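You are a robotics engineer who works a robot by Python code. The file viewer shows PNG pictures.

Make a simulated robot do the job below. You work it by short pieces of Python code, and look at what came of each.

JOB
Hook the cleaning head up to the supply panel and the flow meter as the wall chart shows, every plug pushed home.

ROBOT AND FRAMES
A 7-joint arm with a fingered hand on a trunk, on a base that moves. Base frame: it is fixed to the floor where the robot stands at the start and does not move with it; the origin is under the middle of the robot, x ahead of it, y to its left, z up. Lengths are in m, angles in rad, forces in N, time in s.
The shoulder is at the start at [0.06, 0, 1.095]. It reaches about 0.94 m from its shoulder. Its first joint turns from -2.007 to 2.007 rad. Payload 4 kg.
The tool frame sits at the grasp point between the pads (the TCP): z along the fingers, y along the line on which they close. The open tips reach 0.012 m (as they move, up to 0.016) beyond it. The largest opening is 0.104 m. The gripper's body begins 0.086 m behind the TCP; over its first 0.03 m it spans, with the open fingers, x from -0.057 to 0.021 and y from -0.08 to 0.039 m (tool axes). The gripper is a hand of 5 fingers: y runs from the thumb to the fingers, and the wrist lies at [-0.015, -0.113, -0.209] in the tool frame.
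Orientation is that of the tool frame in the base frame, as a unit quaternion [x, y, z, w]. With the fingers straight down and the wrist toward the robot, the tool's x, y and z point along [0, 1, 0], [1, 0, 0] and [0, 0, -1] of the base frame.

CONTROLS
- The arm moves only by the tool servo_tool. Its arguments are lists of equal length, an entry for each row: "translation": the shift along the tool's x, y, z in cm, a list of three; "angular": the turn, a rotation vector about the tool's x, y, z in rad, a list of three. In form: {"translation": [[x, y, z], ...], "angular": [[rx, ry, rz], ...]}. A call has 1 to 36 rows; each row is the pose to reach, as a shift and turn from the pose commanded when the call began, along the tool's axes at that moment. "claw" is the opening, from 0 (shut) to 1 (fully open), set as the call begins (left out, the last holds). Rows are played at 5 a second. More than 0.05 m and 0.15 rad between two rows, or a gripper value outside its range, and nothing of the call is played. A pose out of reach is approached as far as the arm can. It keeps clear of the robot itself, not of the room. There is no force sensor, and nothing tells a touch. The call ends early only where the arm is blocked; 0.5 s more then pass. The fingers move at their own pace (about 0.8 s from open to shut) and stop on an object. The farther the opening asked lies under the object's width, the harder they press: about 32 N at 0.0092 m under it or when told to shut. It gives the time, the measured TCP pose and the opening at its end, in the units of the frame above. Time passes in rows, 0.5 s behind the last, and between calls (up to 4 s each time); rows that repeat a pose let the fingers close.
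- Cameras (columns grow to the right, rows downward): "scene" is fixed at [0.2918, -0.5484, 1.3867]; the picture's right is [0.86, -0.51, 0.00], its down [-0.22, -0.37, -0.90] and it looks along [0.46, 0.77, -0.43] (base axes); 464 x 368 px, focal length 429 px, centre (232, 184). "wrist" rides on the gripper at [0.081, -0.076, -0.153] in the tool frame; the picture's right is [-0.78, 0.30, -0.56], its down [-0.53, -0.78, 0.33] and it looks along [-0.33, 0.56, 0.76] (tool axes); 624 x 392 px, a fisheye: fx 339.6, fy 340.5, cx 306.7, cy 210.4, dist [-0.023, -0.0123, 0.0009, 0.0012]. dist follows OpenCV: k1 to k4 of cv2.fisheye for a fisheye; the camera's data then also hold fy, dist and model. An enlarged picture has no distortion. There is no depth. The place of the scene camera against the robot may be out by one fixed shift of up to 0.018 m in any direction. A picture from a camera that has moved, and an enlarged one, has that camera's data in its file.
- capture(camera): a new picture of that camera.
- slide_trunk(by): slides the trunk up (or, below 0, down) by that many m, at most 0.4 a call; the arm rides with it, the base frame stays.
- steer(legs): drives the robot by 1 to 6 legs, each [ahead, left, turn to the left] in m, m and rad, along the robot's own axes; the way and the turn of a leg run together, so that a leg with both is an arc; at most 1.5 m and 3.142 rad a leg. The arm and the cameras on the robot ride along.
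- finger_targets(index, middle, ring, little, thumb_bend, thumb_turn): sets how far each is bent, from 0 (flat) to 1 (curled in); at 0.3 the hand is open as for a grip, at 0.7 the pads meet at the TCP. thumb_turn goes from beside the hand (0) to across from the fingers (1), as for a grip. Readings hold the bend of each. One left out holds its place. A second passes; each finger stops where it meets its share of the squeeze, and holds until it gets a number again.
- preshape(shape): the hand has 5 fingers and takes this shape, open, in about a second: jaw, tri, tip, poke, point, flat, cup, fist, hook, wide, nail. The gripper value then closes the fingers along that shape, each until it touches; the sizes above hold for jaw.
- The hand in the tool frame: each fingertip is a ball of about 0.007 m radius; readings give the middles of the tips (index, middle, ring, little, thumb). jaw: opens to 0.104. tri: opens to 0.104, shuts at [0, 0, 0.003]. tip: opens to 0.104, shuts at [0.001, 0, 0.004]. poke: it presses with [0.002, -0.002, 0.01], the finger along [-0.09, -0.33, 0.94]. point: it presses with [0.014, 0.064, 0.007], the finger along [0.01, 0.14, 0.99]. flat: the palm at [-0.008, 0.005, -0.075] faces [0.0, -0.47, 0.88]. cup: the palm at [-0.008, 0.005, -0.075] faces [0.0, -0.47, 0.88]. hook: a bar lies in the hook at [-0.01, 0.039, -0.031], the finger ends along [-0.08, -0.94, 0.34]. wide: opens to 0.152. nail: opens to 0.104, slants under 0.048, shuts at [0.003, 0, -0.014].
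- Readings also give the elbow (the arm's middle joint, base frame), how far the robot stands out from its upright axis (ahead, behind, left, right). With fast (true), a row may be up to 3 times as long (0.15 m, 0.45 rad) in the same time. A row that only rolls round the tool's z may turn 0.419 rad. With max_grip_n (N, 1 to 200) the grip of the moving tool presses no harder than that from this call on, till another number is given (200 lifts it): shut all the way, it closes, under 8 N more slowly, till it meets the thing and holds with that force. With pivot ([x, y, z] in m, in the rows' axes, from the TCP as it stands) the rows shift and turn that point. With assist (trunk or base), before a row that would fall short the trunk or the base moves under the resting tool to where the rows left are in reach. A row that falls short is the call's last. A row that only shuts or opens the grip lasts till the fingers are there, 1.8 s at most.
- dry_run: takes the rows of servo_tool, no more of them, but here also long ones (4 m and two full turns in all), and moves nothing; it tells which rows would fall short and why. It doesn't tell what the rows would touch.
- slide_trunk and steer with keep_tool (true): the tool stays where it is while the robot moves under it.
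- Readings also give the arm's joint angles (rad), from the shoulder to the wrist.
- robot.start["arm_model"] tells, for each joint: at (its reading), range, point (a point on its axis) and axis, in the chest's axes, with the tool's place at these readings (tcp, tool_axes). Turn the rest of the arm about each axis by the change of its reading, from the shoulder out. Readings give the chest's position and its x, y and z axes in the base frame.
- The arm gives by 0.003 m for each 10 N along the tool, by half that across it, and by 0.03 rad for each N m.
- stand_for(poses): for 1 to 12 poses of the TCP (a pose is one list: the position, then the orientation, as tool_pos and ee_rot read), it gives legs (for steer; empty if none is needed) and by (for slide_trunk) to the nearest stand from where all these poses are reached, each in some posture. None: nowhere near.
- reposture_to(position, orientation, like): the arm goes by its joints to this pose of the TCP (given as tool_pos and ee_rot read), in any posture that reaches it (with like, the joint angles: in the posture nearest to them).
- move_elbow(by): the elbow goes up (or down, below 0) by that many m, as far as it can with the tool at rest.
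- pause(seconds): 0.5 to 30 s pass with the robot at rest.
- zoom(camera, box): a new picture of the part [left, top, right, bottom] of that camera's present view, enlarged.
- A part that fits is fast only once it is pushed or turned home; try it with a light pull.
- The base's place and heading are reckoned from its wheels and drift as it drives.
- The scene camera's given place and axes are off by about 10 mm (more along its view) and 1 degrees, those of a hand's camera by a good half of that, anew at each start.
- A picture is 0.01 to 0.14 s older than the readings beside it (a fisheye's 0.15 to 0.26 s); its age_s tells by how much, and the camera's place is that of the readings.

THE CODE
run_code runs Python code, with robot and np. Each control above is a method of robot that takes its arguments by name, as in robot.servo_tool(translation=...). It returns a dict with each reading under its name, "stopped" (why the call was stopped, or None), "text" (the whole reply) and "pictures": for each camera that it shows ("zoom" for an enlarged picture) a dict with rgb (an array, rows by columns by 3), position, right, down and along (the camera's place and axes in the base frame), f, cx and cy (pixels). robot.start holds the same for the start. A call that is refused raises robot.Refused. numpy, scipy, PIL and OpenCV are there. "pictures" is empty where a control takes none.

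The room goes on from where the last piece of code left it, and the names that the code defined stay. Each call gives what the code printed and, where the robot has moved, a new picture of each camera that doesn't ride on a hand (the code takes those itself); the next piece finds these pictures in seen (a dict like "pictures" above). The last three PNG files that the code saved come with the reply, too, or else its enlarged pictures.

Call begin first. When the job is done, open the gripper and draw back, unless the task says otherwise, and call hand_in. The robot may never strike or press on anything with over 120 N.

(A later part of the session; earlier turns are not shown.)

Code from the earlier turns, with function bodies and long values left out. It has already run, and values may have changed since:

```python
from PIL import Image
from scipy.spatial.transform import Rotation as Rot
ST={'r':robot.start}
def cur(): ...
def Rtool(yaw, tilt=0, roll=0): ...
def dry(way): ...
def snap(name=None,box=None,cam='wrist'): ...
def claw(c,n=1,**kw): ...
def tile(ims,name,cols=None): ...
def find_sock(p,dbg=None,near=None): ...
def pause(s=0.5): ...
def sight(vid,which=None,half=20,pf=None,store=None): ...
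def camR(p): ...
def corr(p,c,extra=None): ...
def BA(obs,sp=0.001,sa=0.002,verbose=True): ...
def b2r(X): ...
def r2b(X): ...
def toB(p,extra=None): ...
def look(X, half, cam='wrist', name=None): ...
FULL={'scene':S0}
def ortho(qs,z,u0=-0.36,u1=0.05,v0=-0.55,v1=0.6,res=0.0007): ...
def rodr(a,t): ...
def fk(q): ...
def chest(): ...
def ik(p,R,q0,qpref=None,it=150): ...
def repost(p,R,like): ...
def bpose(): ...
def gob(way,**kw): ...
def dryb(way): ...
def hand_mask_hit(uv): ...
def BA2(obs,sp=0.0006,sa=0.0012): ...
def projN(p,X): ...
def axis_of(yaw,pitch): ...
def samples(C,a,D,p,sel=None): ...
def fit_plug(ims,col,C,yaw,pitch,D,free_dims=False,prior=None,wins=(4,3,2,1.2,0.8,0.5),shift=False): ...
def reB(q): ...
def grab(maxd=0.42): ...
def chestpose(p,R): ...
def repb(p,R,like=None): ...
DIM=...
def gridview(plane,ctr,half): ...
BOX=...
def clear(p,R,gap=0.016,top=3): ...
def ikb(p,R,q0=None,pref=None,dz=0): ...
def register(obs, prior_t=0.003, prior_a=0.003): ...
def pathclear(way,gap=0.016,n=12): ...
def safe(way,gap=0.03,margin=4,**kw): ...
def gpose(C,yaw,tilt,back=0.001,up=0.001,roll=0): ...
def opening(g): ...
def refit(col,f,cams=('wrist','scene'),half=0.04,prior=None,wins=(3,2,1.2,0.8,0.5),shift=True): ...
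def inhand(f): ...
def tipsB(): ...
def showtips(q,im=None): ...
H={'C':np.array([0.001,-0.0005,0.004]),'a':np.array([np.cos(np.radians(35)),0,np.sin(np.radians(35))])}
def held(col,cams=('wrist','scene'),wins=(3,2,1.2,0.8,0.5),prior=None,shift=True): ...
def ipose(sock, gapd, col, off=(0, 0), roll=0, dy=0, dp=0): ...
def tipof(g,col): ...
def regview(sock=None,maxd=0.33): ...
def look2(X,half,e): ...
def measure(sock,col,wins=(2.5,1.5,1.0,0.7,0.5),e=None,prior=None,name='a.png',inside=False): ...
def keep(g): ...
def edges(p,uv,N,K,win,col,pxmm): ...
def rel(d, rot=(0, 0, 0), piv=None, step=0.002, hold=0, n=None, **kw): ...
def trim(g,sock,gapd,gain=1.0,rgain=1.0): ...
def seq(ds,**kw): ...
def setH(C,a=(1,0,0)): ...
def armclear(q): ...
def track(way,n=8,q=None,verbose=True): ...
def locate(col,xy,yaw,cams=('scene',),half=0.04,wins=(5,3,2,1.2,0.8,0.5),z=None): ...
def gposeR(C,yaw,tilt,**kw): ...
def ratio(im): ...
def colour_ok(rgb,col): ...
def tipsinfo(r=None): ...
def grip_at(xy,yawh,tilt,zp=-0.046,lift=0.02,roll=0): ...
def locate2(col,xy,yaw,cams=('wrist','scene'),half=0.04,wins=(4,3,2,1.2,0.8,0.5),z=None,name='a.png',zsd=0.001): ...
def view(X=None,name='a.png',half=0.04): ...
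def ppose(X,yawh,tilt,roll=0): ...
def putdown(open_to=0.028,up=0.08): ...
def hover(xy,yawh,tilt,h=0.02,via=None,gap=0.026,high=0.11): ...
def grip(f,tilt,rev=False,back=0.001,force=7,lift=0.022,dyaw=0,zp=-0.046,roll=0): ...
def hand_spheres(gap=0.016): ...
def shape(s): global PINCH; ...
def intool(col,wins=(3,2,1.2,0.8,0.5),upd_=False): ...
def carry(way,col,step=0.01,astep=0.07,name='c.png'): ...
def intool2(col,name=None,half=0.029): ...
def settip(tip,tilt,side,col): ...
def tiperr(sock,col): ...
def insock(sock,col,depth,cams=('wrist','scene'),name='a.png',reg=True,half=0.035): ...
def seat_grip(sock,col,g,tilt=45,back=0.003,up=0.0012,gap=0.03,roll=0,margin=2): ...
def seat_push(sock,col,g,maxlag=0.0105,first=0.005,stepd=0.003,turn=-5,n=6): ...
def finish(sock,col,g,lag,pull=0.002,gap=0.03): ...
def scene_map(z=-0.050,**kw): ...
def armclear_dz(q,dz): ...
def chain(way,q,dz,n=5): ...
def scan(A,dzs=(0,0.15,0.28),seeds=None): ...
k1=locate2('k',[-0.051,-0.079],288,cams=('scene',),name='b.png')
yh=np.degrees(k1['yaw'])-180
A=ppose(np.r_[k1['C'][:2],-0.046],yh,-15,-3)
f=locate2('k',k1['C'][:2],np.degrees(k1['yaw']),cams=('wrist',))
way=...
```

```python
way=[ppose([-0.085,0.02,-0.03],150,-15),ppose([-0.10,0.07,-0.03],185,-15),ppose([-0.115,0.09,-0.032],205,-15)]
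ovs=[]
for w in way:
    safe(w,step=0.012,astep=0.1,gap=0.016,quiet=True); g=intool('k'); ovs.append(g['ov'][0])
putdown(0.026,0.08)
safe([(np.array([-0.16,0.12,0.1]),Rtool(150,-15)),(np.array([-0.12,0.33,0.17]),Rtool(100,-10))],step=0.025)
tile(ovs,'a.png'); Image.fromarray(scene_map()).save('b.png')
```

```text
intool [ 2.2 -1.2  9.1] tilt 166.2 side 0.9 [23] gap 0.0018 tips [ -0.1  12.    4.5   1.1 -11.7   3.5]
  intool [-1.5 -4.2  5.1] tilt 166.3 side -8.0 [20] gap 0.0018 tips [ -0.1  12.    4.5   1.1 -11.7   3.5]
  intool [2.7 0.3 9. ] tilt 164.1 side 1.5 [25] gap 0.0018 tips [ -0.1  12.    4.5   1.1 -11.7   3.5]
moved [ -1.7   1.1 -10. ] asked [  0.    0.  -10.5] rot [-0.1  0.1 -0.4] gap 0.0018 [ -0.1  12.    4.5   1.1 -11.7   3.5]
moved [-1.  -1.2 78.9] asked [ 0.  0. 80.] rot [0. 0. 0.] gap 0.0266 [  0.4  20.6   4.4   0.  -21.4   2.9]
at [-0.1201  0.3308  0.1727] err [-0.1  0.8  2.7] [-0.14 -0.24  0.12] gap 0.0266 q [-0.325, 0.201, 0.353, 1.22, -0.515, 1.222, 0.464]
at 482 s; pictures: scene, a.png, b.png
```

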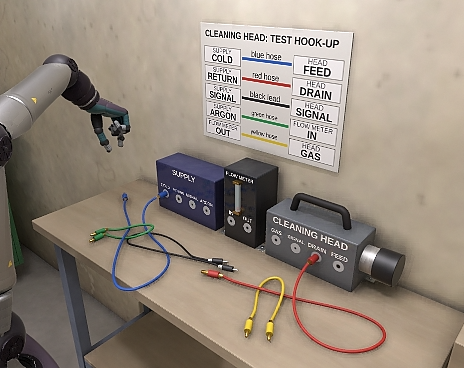

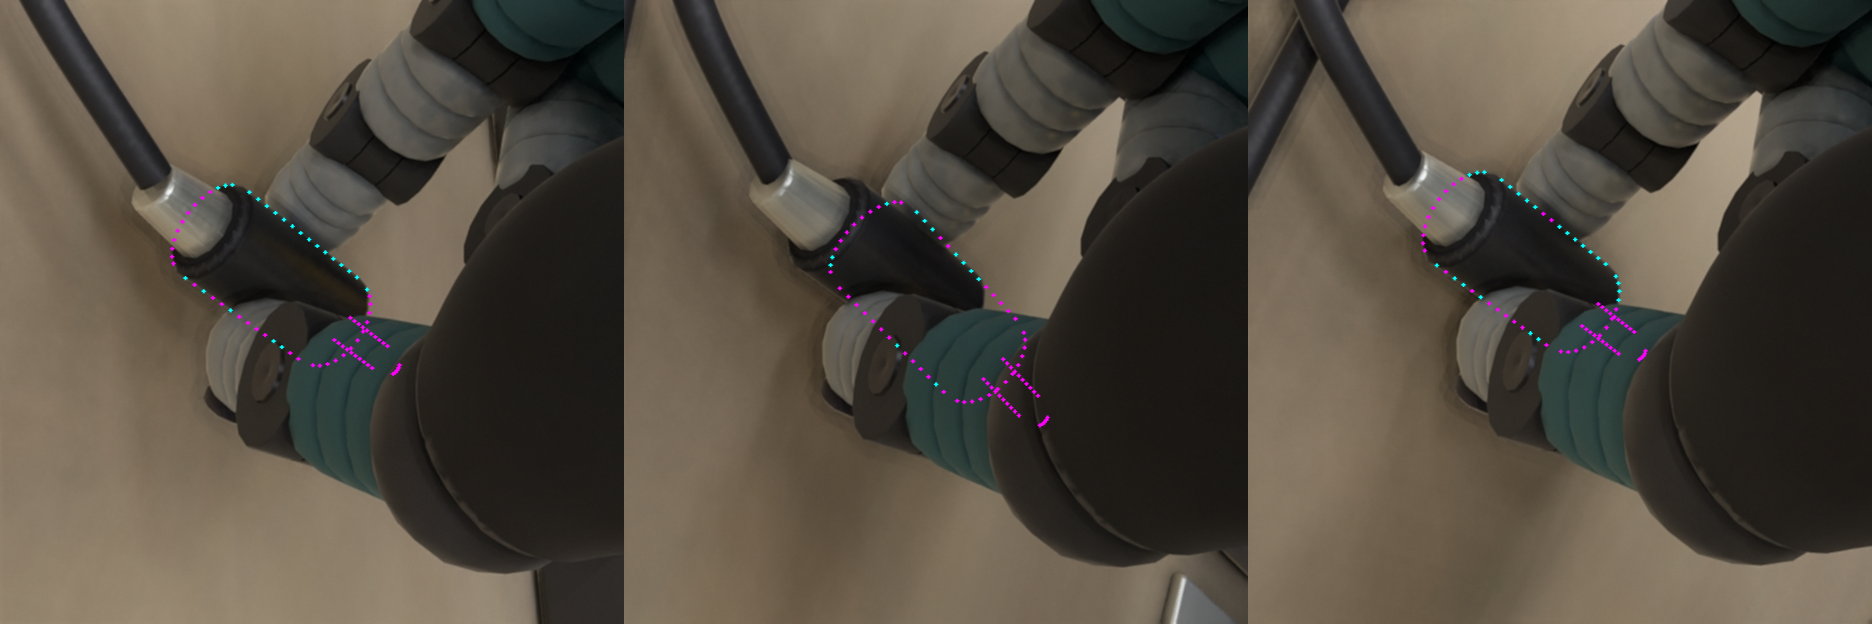

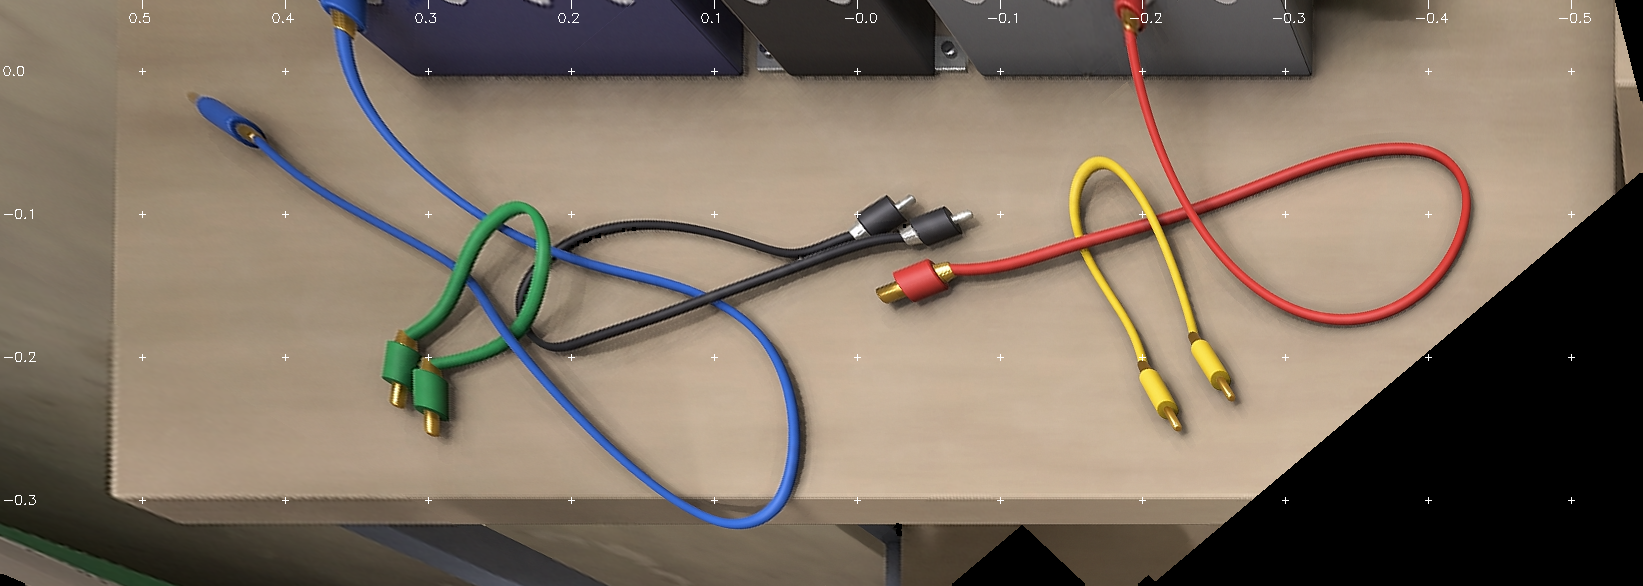

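```python
a=look([-0.12,-0.02,-0.048],0.09,'scene'); b=look([-0.17,0.26,-0.048],0.11,'scene')
safe([(np.array([-0.2,0.2,0.07]),Rtool(95,5))],step=0.025); pause(0.5); FULL['wrist']=snap(); c=look([-0.17,0.27,-0.048],0.09)
safe([(np.array([-0.17,-0.12,0.07]),Rtool(80,0))],step=0.025); pause(0.5); FULL['wrist']=snap(); d=look([-0.12,-0.02,-0.048],0.08)
tile([a,b],'a.png')
tile([ortho([c],-0.048,-0.28,-0.06,0.15,0.37,0.0003),ortho([d],-0.048,-0.23,-0.01,-0.12,0.10,0.0003)],'b.png')
```

```text
at [-0.2012  0.2     0.0685] err [-1.2 -0.  -1.5] [ 0.28 -0.06  0.18] gap 0.0266 q [1.497, 0.557, 2.18, 1.92, -0.831, 1.023, 0.81]
at [-0.1703 -0.1215  0.0702] err [-0.3 -1.5  0.2] [ 0.24  0.28 -0.14] gap 0.0266 q [1.733, 0.867, 1.93, 1.665, -1.021, 1.169, 0.34]
at 490 s; pictures: scene, a.png, b.png
```

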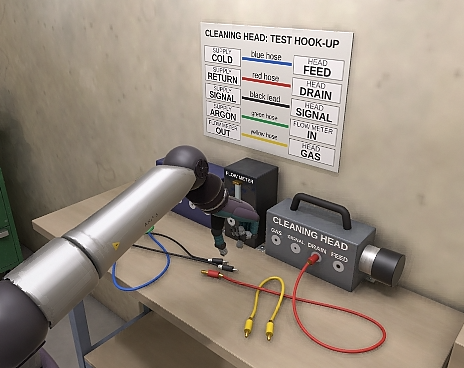

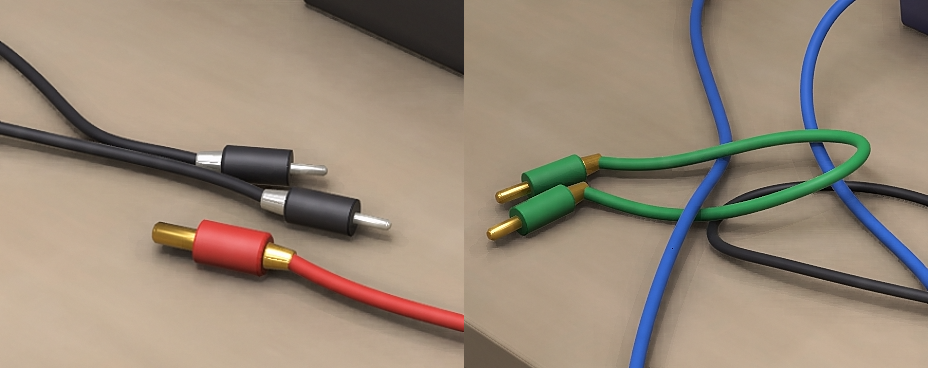

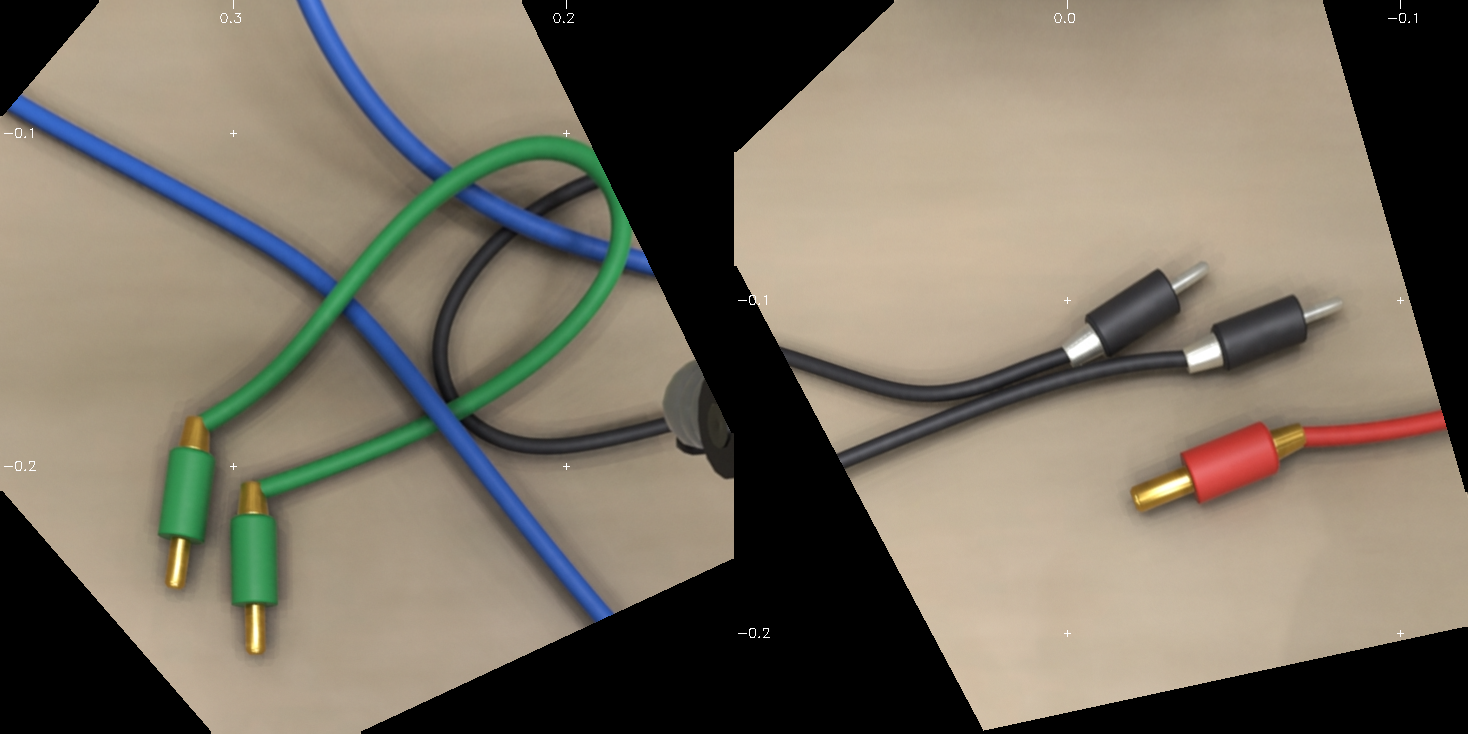

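```python
safe([(np.array([-0.17,0.05,0.2]),Rtool(80,0))],step=0.025)
y2=locate2('y',[-0.205,-0.249],208,cams=('scene',),name='a.png'); y1=locate2('y',[-0.227,-0.213],208,cams=('scene',),name='b.png')
for tl in (0,-20):
  for y in (208,195):
    A=ppose(np.r_[y2['C'][:2],-0.046],y,tl); print(y,tl); scan(A,(0,0.12))
```

```text
at [-0.1742  0.0544  0.2002] err [-4.2  4.4  0.2] [-0.35 -0.08 -0.14] gap 0.0266 q [1.604, 0.525, 2.152, 1.475, -0.829, 1.395, 0.574]
plug [-0.2074 -0.2488 -0.0476] [212.1   0.1] [63] [ 0. -0.]
plug [-0.2276 -0.2125 -0.0476] [209.2   0.2] [62] [0. 0.]
208 0
  dz 0.12 [ 1.15  1.16  0.91  0.94 -0.45  1.87 -2.48] margin 0.14 (122, 'head', 'fore')
195 0
  dz 0 [ 1.15  0.99  0.86  0.83 -0.22  2.   -2.29] margin 0.0 (142, 'head', 'fore')
  dz 0.12 [ 1.21  1.14  0.9   0.98 -0.35  1.78 -2.31] margin 0.23 (143, 'head', 'fore')
208 -20
  dz 0 [ 1.35  1.1   1.24  0.91 -0.35  1.97 -2.53] margin 0.03 (153, 'shelf', 'fore')
  dz 0.12 [ 0.57  1.05 -0.69  1.05  0.84  1.92  2.9 ] margin 0.09 (153, 'shelf', 'fore')
  dz 0.12 [ 1.4   1.29  1.26  1.05 -0.53  1.79 -2.56] margin 0.21 (153, 'shelf', 'fore')
195 -20
  dz 0 [ 1.44  1.06  1.25  1.03 -0.28  1.8  -2.36] margin 0.2 (162, 'table', 'fore')
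  dz 0.12 [ 1.49  1.26  1.27  1.16 -0.47  1.63 -2.39] margin 0.38 (163, 'table', 'fore')
at 492 s; pictures: scene, a.png, b.png
```

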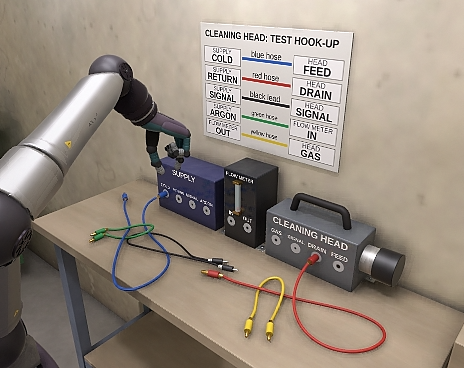

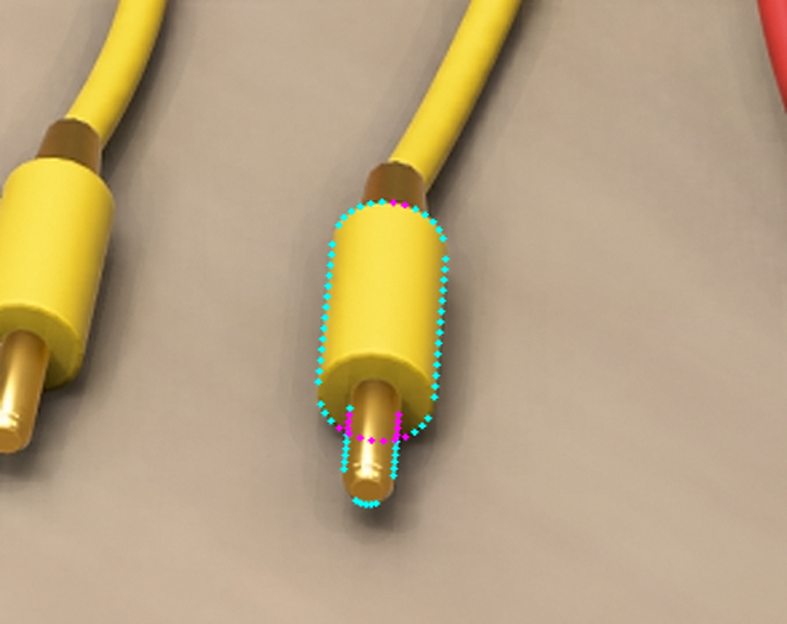

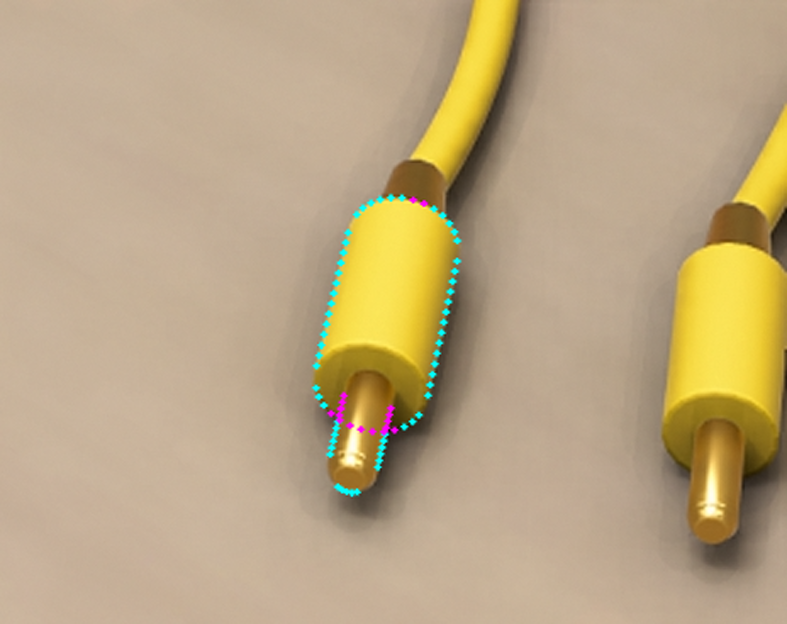

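```python
print('park'); scan(ppose([-0.245,-0.17,-0.046],-80,0),(0,))
A=ppose(np.r_[y2['C'][:2],0.14],32,0)
QL=np.array([-0.1,0.6,-0.8,1.4,0.2,0.9,0.8])
q,e,m=ikb(*A,QL,QL); print(q,e)
repb(*A,like=q)
hover(y2['C'][:2],32,0,gap=0.024)
f=locate2('y',y2['C'][:2],212,cams=('wrist',),name='b.png')
grip(f,0,rev=True,back=0.001,force=6,lift=0.012,zp=-0.047,roll=3)
g=intool('y',upd_=True)
for F in (10,15):
    claw(0,4,max_grip_n=F); pause(0.5); g=intool('y',upd_=True)
view()
```

```text
park
  dz 0 [-0.23  0.84 -1.24  1.41  0.2   1.69  1.97] margin 0.32 (110, 'fm', 'fore')
[-0.0108  0.1818 -0.8606  1.3745  0.0113  1.0117  0.2095] 6.239425686982223e-05
repost None [0.6809, -0.05, 0.9782] [0.012, 0.18, -0.833, 1.372, 0.003, 1.018, 0.209]
at [-0.2058 -0.249  -0.0221] err [2.3 0.2 0.4] [-0.09 -0.24 -0.36] gap 0.025 q [0.058, 0.279, -0.777, 1.763, 0.077, 0.543, 0.211]
plug [-0.2065 -0.2484 -0.0476] [211.9  -0.1] [46] [ 0. -0.]
at [-0.2063 -0.2497 -0.0347] err [-0.1 -1.2  0.8] [ 0.03 -0.    0.16] gap 0.025 q [0.094, 0.319, -0.763, 1.74, 0.155, 0.586, 0.136]
moved [-1.  -1.2 -6.2] asked [-0.   0.7 -9.3] rot [-0.4 -0.3  0.2] gap 0.0254 [  0.3  17.1   3.4  -0.6 -20.3   3.4]
closed gap 0.0082 tips [  0.8  12.2   4.8  -0.5 -11.7   3.3] [-0.2061 -0.2515 -0.0406]
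moved [-0.8  3.3  5.8] asked [ 0.  0. 12.] rot [0.5 0.6 0.2] gap 0.0082 [  0.2  10.6   5.6  -0.5 -11.7   3.3]
lifted gap 0.0082 tips [  0.2  10.6   5.6  -0.5 -11.7   3.3]
  intool [-0.3  0.6  5.8] tilt -178.3 side 3.3 [37] gap 0.0082 tips [  0.2  10.6   5.6  -0.5 -11.7   3.3]
  intool [-0.3  0.8  6.4] tilt -178.4 side 2.8 [36] gap 0.0069 tips [  0.1  10.8   4.5  -0.5 -11.7   3.3]
  intool [1.  0.5 6.5] tilt -176.8 side 6.9 [25] gap 0.0060 tips [  3.5  10.6   4.4   1.1 -10.9   3.5]
at 512 s; pictures: scene, b.png, a.png
```

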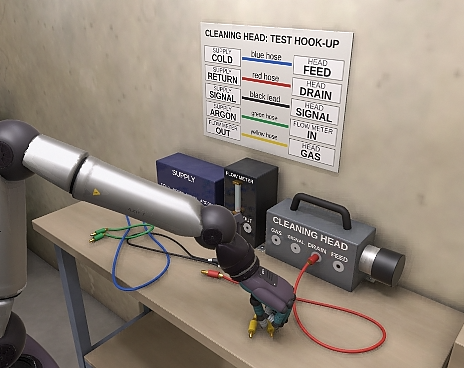

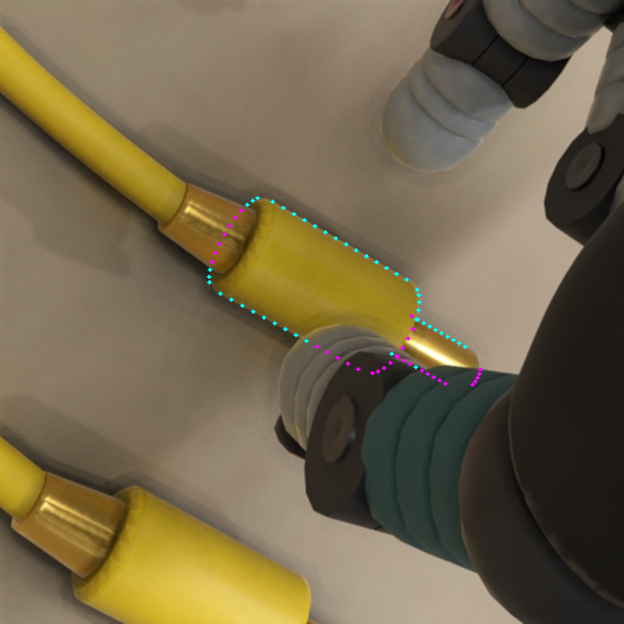

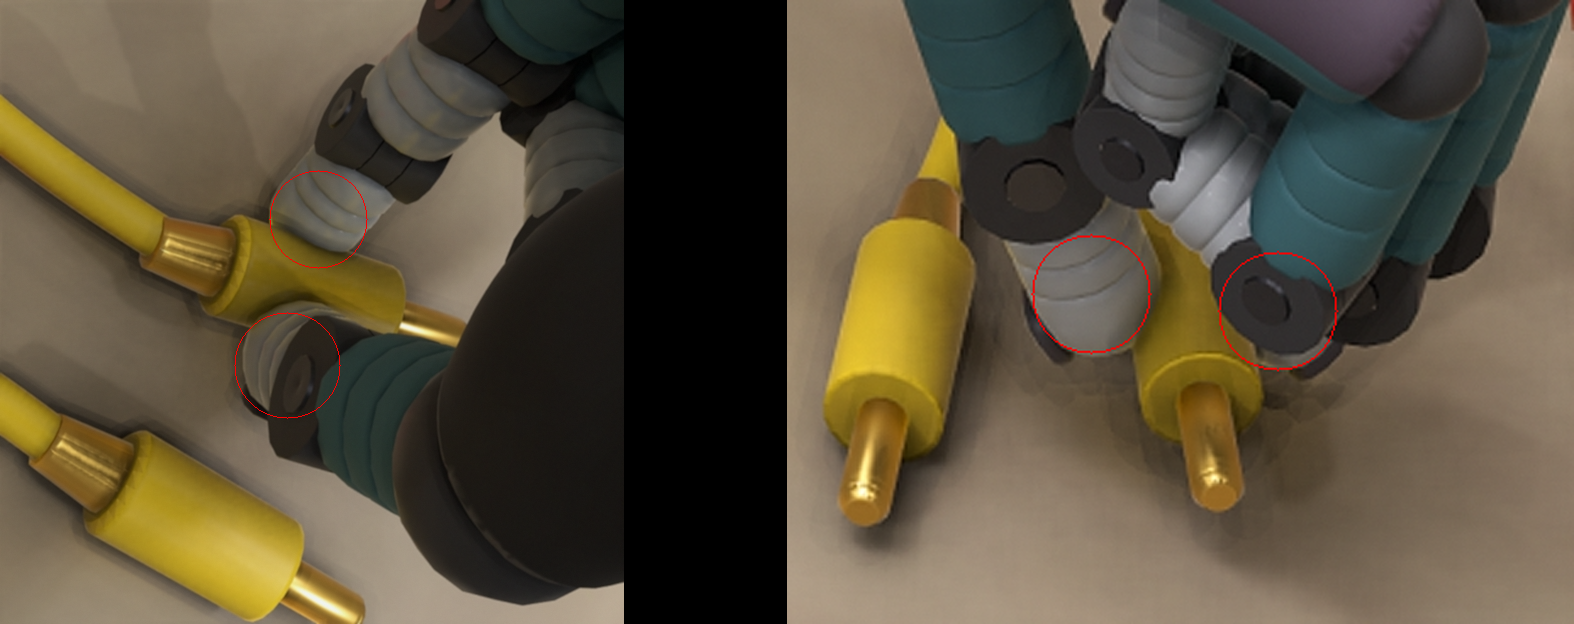

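```python
def intool(col,wins=(3,2,1.2,0.8,0.5),upd_=False):
    FULL['wrist']=snap(); p,R=bpose(); a=R@H['a']; C=p+R@H['C']; q=look(C+0.005*a,0.04)
    if col=='k': q['nopin']=True
    g=fit_plug([q],col,C,np.arctan2(a[1],a[0]),np.arcsin(a[2]),DIM[col],prior=[0.002]*3+[0.1,0.1],wins=wins); c,a=inhand(g)
    print('  intool',np.round(c*1000,1),'tilt',round(np.degrees(np.arctan2(a[2],a[0])),1),'side',round(np.degrees(np.arcsin(a[1])),1),g['n'],tipsinfo())
    ft=np.array(ST['r']['fingertips']); g['hC'],g['ha']=c,a; g['ok']=g['n'][0]>14 and ft[0,1]-ft[4,1]>0.017
    if upd_ and g['ok']: keep(g)
    return g
carry([ppose([-0.2,-0.245,-0.015],32,0),ppose([-0.19,-0.235,0.02],32,0),ppose([-0.175,-0.22,0.06],32,0),ppose([-0.15,-0.20,0.10],32,0)],'y')
Image.fromarray(look([-0.15,-0.2,0.0],0.17,'scene')['rgb']).save('a.png')
```

```text
intool [2.7 0.6 9. ] tilt -179.4 side 13.0 [25] gap 0.0060 tips [  3.5  10.6   4.4   2.9 -10.9   3.3]
  intool [3.3 0.4 8.6] tilt -179.5 side -2.0 [29] gap 0.0064 tips [  3.5  10.6   4.4   5.6 -10.8   1.8]
  intool [3.3 0.4 8.6] tilt -179.5 side -2.0 [0] gap 0.0000 tips [ 1.7  2.8  3.9 -0.1 -5.4  3.6]
LOST?
q [-0.105, 0.218, -0.845, 1.569, -0.04, 0.81, 0.349]
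at 518 s; pictures: scene, c.png, a.png
```

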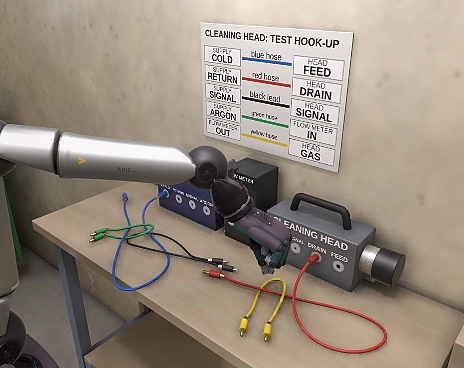

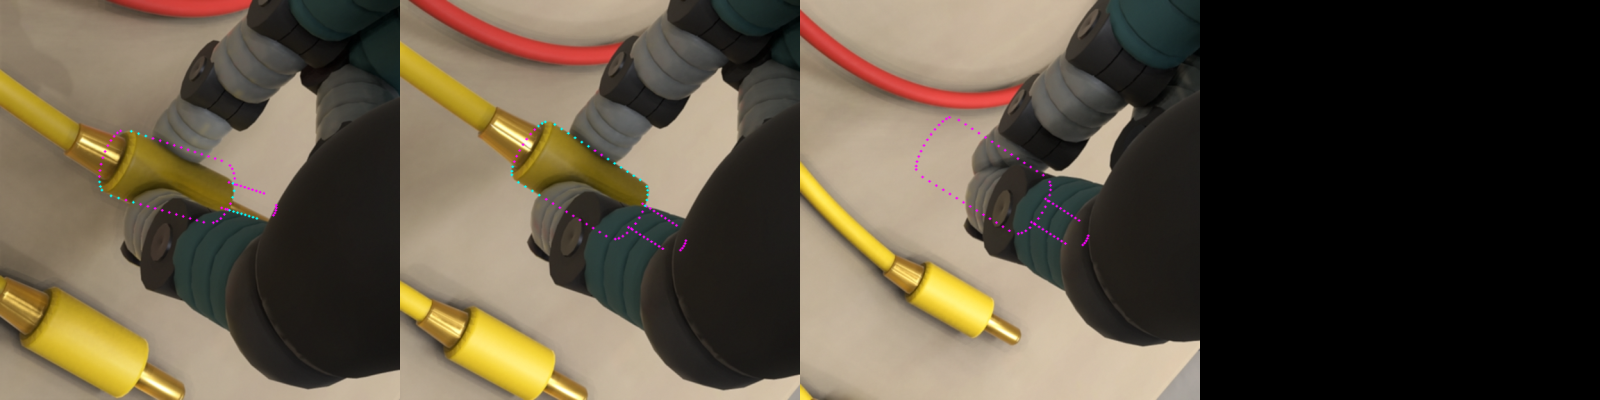

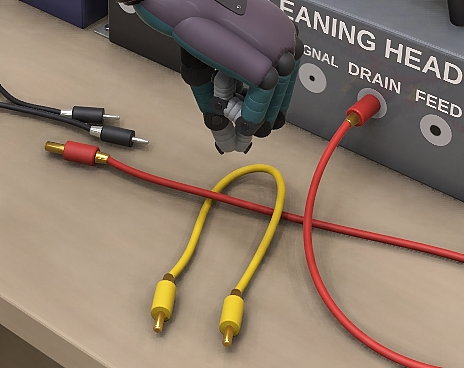

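```python
safe([(np.array([-0.17,-0.1,0.16]),Rtool(32,0))],step=0.025); shape('nail'); claw(opening(0.024),3,max_grip_n=200)
Image.fromarray(scene_map(v0=-0.5,v1=0.1,res=0.0005)).save('b.png')
```

```text
at [-0.1717 -0.0985  0.1599] err [-1.7  1.5 -0.1] [-0.23 -0.03  0.05] gap 0.0 q [-0.429, 0.01, -0.747, 1.456, -0.424, 1.185, 0.752]
at 525 s; pictures: scene, b.png
```

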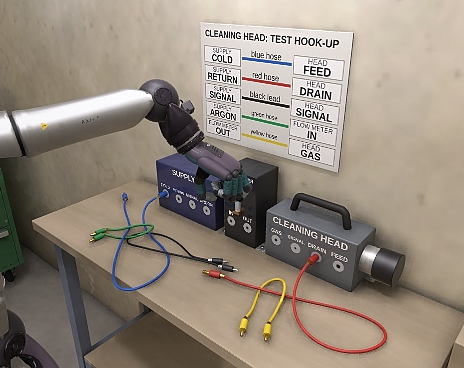

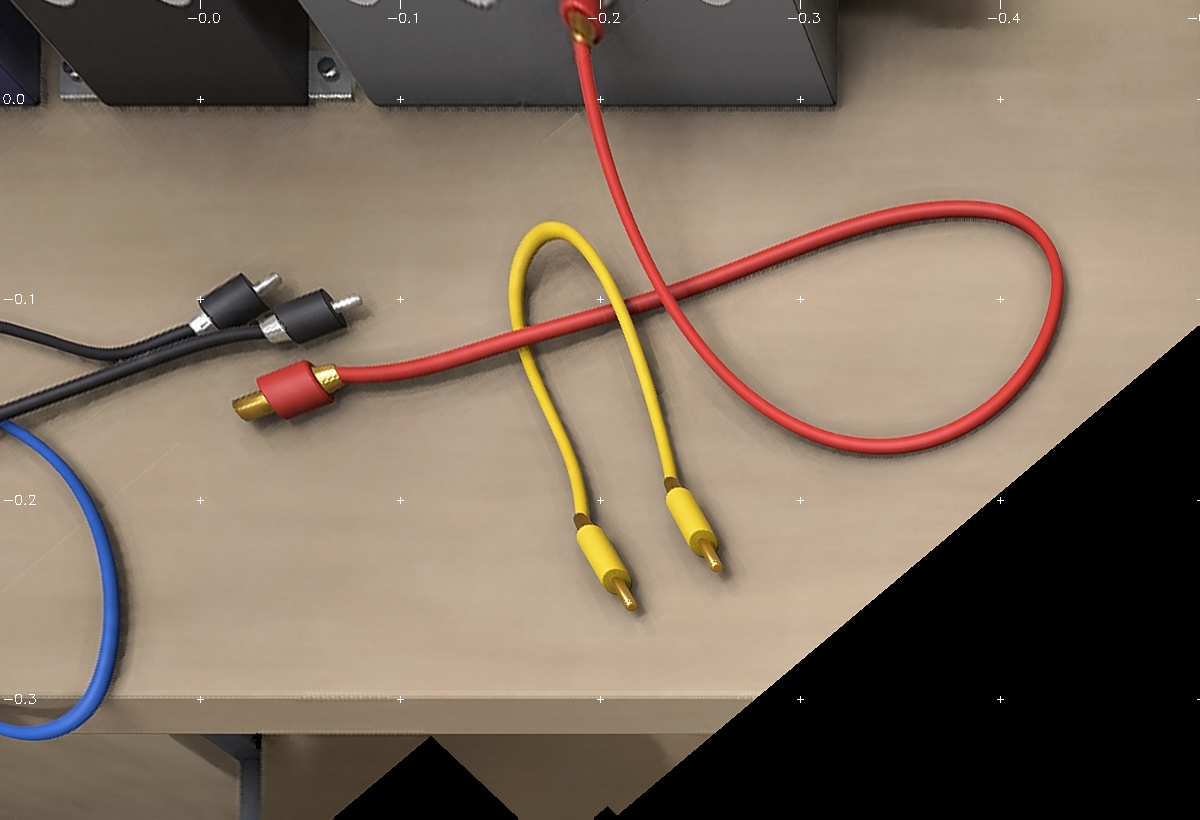

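```python
y2=locate2('y',[-0.213,-0.246],208,cams=('scene',),name=None)
hover(y2['C'][:2],np.degrees(y2['yaw'])-180,0,gap=0.021,h=0.022)
f=locate2('y',y2['C'][:2],np.degrees(y2['yaw']),cams=('wrist',),name='b.png')
grip(f,0,rev=True,back=0.001,force=8,lift=0.015,zp=-0.047)
g=intool('y',upd_=True); claw(0,4,max_grip_n=14); pause(0.5); g=intool('y',upd_=True); view()
```

```text
plug [-0.2135 -0.2475 -0.0476] [208.7   0.2] [58] [-0. -0.]
at [-0.2134 -0.2546 -0.0394] err [ 2.4 -5.5 -0.8] [ 0.01 -0.11  0.1 ] gap 0.0207 q [0.014, 0.318, -0.846, 1.794, 0.108, 0.506, 0.232]
plug [-0.2138 -0.2488 -0.0476] [210.    0.2] [39] [-0.  0.]
at [-0.2144 -0.2486 -0.0532] err [0.9 1.3 0.4] [-0.1  -0.13 -0.06] gap 0.0207 q [0.021, 0.319, -0.826, 1.829, 0.119, 0.463, 0.213]
moved [-2.5 -1.5 -7.3] asked [-0.3 -1.1 -9.2] rot [-0.1 -0.1 -0. ] gap 0.0223 [  3.2  18.7 -14.2   2.  -18.  -14.2]
closed gap 0.0098 tips [  3.9  11.2 -14.3   3.1 -13.5 -15.9] [-0.2171 -0.2496 -0.0607]
moved [ 1.1 -1.  12.6] asked [ 0.  0. 15.] rot [ 0.1  0.2 -0. ] gap 0.0091 [  3.9  11.2 -14.3   3.5 -13.5 -14.9]
lifted gap 0.0091 tips [  3.9  11.2 -14.3   3.5 -13.5 -14.9]
  intool [  3.3  -0.7 -13.1] tilt -175.4 side 0.2 [51] gap 0.0091 tips [  3.9  11.2 -14.3   3.5 -13.5 -14.9]
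  intool [  3.   -0.9 -13.5] tilt -174.9 side 0.4 [49] gap 0.0089 tips [  2.9   9.7 -13.4   3.1 -13.8 -15.5]
at 537 s; pictures: scene, b.png, a.png
```

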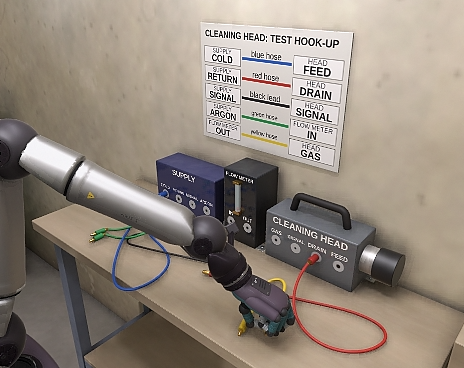

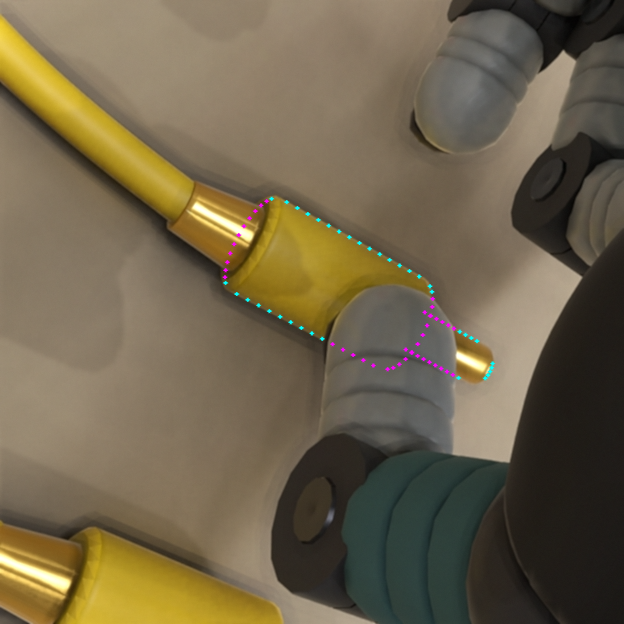

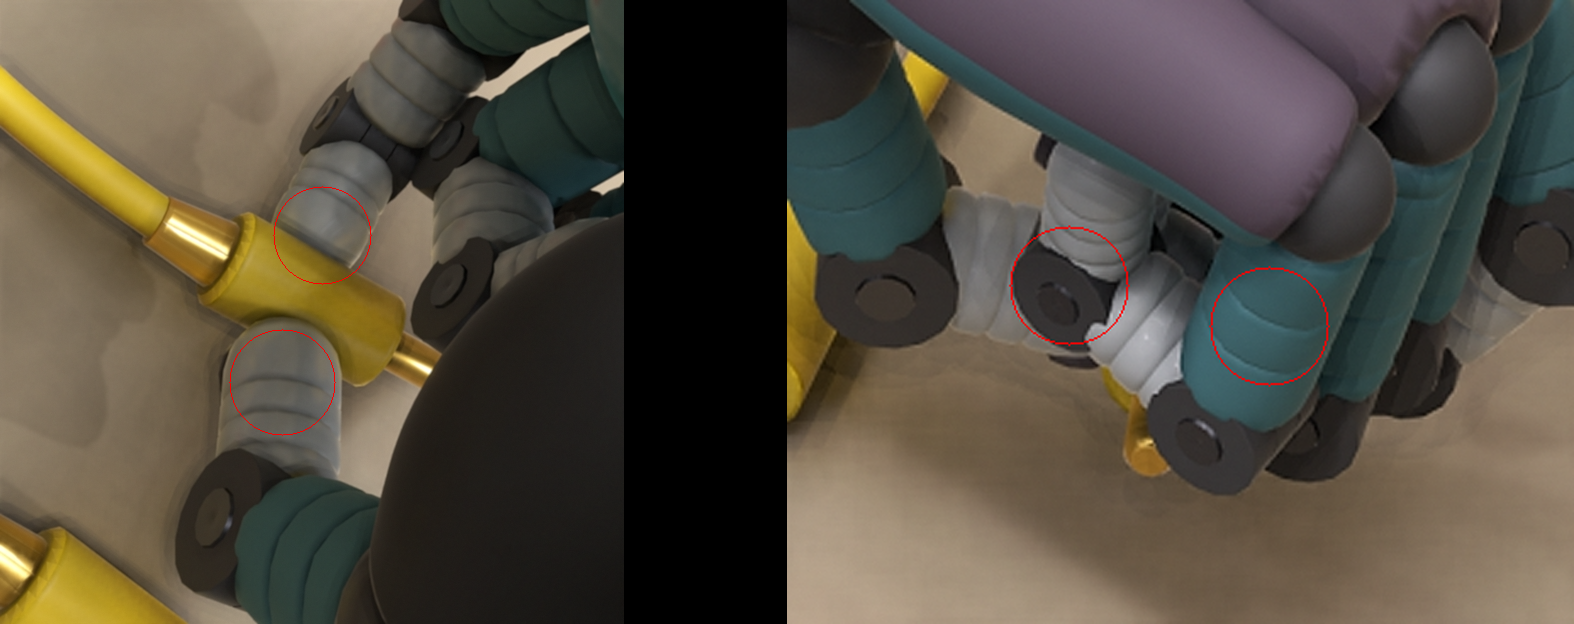

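```python
sv=[]
for w in [ppose([-0.205,-0.24,0.0],32,0),ppose([-0.185,-0.22,0.05],32,0),ppose([-0.16,-0.20,0.10],32,0),ppose([-0.14,-0.18,0.15],32,0)]:
    ok=carry([w],'y',name=None); sv.append(look([-0.15,-0.2,0.03],0.19,'scene'))
    if not ok: break
tile(sv,'a.png',2)
```

```text
intool [  2.4  -1.5 -12.1] tilt -174.2 side 0.8 [50] gap 0.0089 tips [  2.9   9.7 -13.4   3.1 -13.8 -15.5]
q [-0.024, 0.262, -0.848, 1.763, 0.061, 0.572, 0.227]
  intool [  2.6  -1.  -12.2] tilt -171.8 side 1.1 [45] gap 0.0087 tips [  2.9   9.7 -13.4   3.1 -13.8 -15.5]
q [-0.129, 0.209, -0.881, 1.665, -0.035, 0.719, 0.335]
  intool [  2.2  -0.6 -14. ] tilt -167.0 side 2.2 [45] gap 0.0087 tips [  2.9   9.7 -13.4   3.1 -13.8 -15.5]
q [-0.182, 0.222, -0.876, 1.508, -0.072, 0.883, 0.412]
  intool [  3.7   1.7 -13.9] tilt -162.6 side 1.5 [44] gap 0.0087 tips [  2.9   9.7 -13.4   3.1 -13.8 -15.5]
q [-0.202, 0.239, -0.86, 1.349, -0.075, 1.037, 0.436]
at 550 s; pictures: scene, a.png
```

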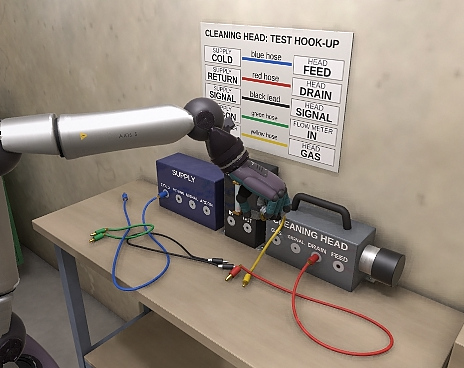

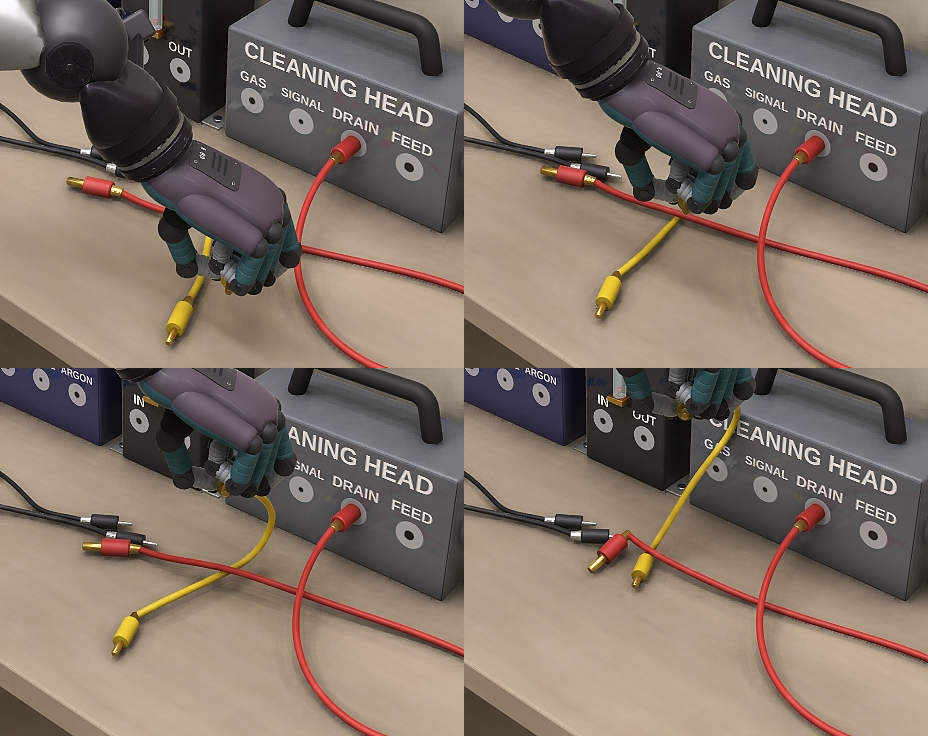

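```python
sv=[]
for w in [ppose([-0.125,-0.175,0.175],32,0),ppose([-0.11,-0.17,0.20],32,0)]:
    ok=carry([w],'y',name=None); sv.append(look([-0.11,-0.13,0.0],0.12,'scene'))
    if not ok: break
sv.append(snap()); tile(sv,'a.png',2)
```

```text
intool [  2.8   0.2 -13.5] tilt -159.9 side 1.3 [44] gap 0.0086 tips [  4.5  10.1 -13.9   2.7 -12.8 -15.2]
q [-0.164, 0.29, -0.848, 1.218, -0.035, 1.127, 0.422]
  intool [  3.3  -0.5 -12.8] tilt -157.8 side 1.5 [43] gap 0.0086 tips [  4.5  10.1 -13.9   2.7 -12.8 -15.2]
q [-0.134, 0.333, -0.834, 1.096, -0.002, 1.213, 0.419]
at 560 s; pictures: scene, a.png
```

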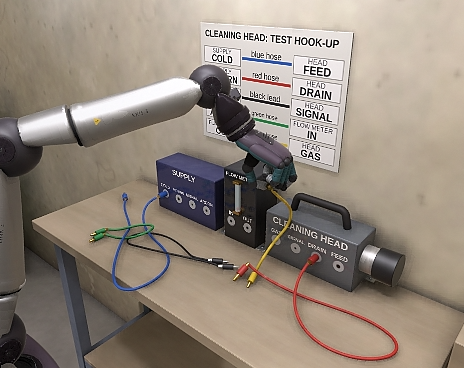

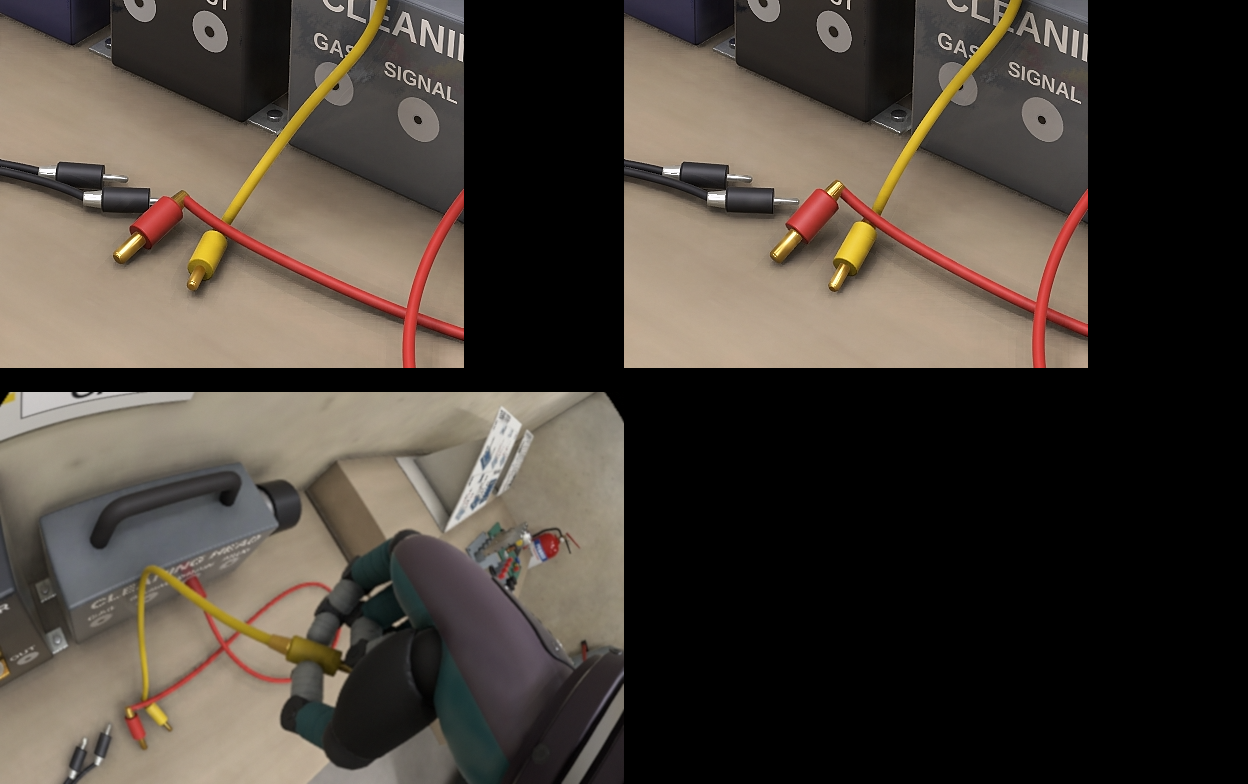

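```python
sv=[]
for w in [ppose([-0.10,-0.17,0.23],32,0),ppose([-0.09,-0.17,0.26],32,0)]:
    ok=carry([w],'y',name=None); sv.append(look([-0.10,-0.13,0.0],0.12,'scene'))
    if not ok: break
sv.append(snap()); tile(sv,'a.png',2)
```

```text
intool [  2.4  -1.3 -12.3] tilt -155.4 side 4.0 [44] gap 0.0074 tips [  2.2  10.5 -13.4   3.1 -11.3 -15.5]
q [-0.049, 0.398, -0.81, 0.916, 0.063, 1.326, 0.379]
  intool [  3.7   0.  -13.2] tilt -152.5 side 19.2 [44] gap 0.0079 tips [ 10.1   9.1 -13.5   2.1 -11.7 -14.6]
q [0.019, 0.442, -0.792, 0.763, 0.106, 1.424, 0.367]
at 572 s; pictures: scene, a.png
```

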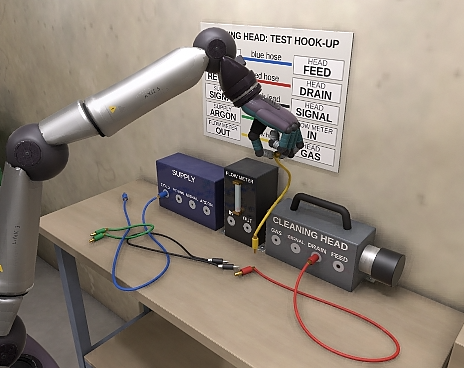

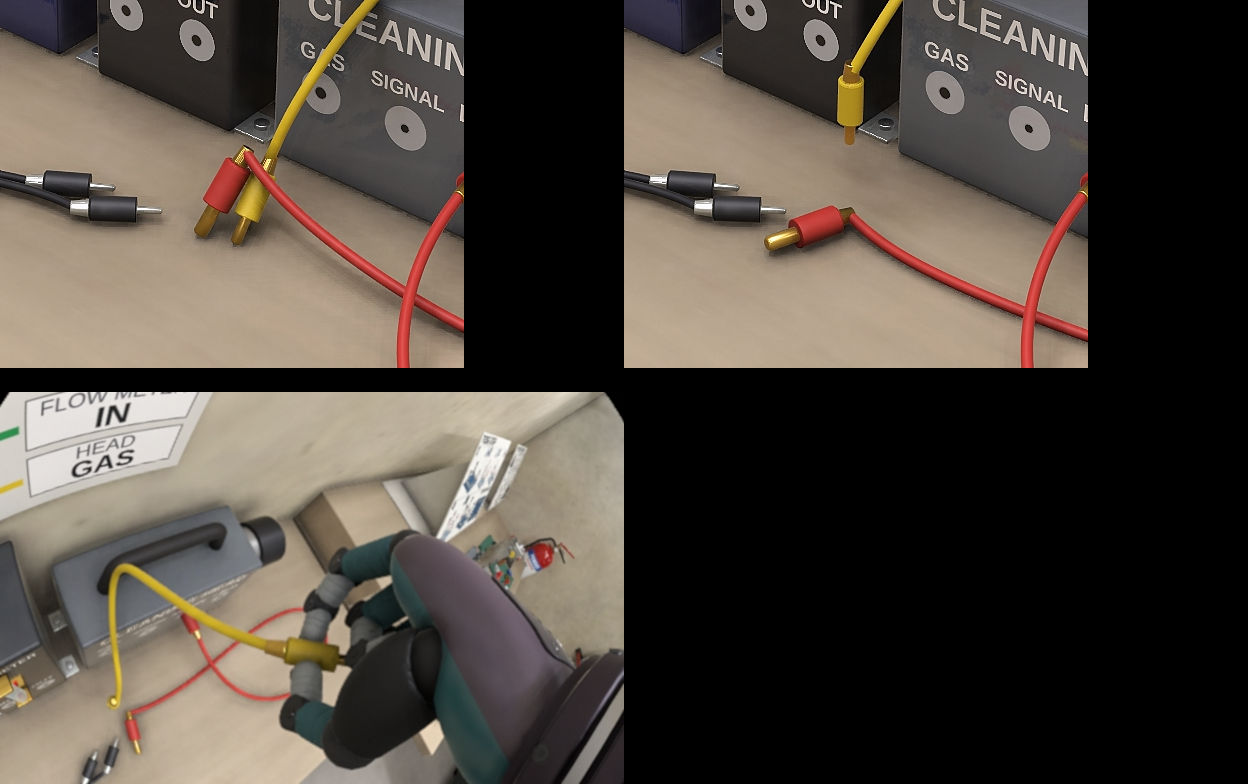

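```python
way=[ppose([-0.17,-0.14,0.255],15,0,-5),ppose([-0.24,-0.11,0.24],-20,0,-18),ppose([-0.25,-0.11,0.20],-50,0,-25),ppose([-0.25,-0.17,0.13],-68,0,-22),ppose([-0.245,-0.19,0.06],-78,0,-12),ppose([-0.245,-0.17,-0.01],-80,0,0)]
d=dryb(way); print(d,pathclear(way))
if d.startswith('every'):
    gob(way[:4],step=0.014,astep=0.09); print(tipsinfo()); a=look([-0.22,-0.18,0.02],0.17,'scene'); b=snap()
    gob(way[4:],step=0.014,astep=0.09); print(tipsinfo()); pause(0.5); c=look([-0.22,-0.22,-0.03],0.15,'scene'); d=snap(); tile([a,b,c,d],'a.png',2)
```

```text
every row is in reach (36.5, 'table', 'index')
at [-0.2558 -0.1666  0.1186] err [0.5 3.  2. ] [-0.01  0.19 -0.17] gap 0.0083 q [-0.225, 0.733, -1.148, 1.114, -0.353, 1.997, 1.74]
gap 0.0083 tips [  5.5   9.5 -14.5   5.9 -13.4 -15. ]
at [-0.2472 -0.1705 -0.0235] err [-1.5 -3.2  1.1] [-0.17 -0.15 -0.11] gap 0.0076 q [-0.173, 0.723, -1.093, 1.389, 0.07, 1.714, 2.059]
gap 0.0076 tips [  5.6   9.6 -14.    5.3 -13.4 -15.6]
at 583 s; pictures: scene, a.png
```

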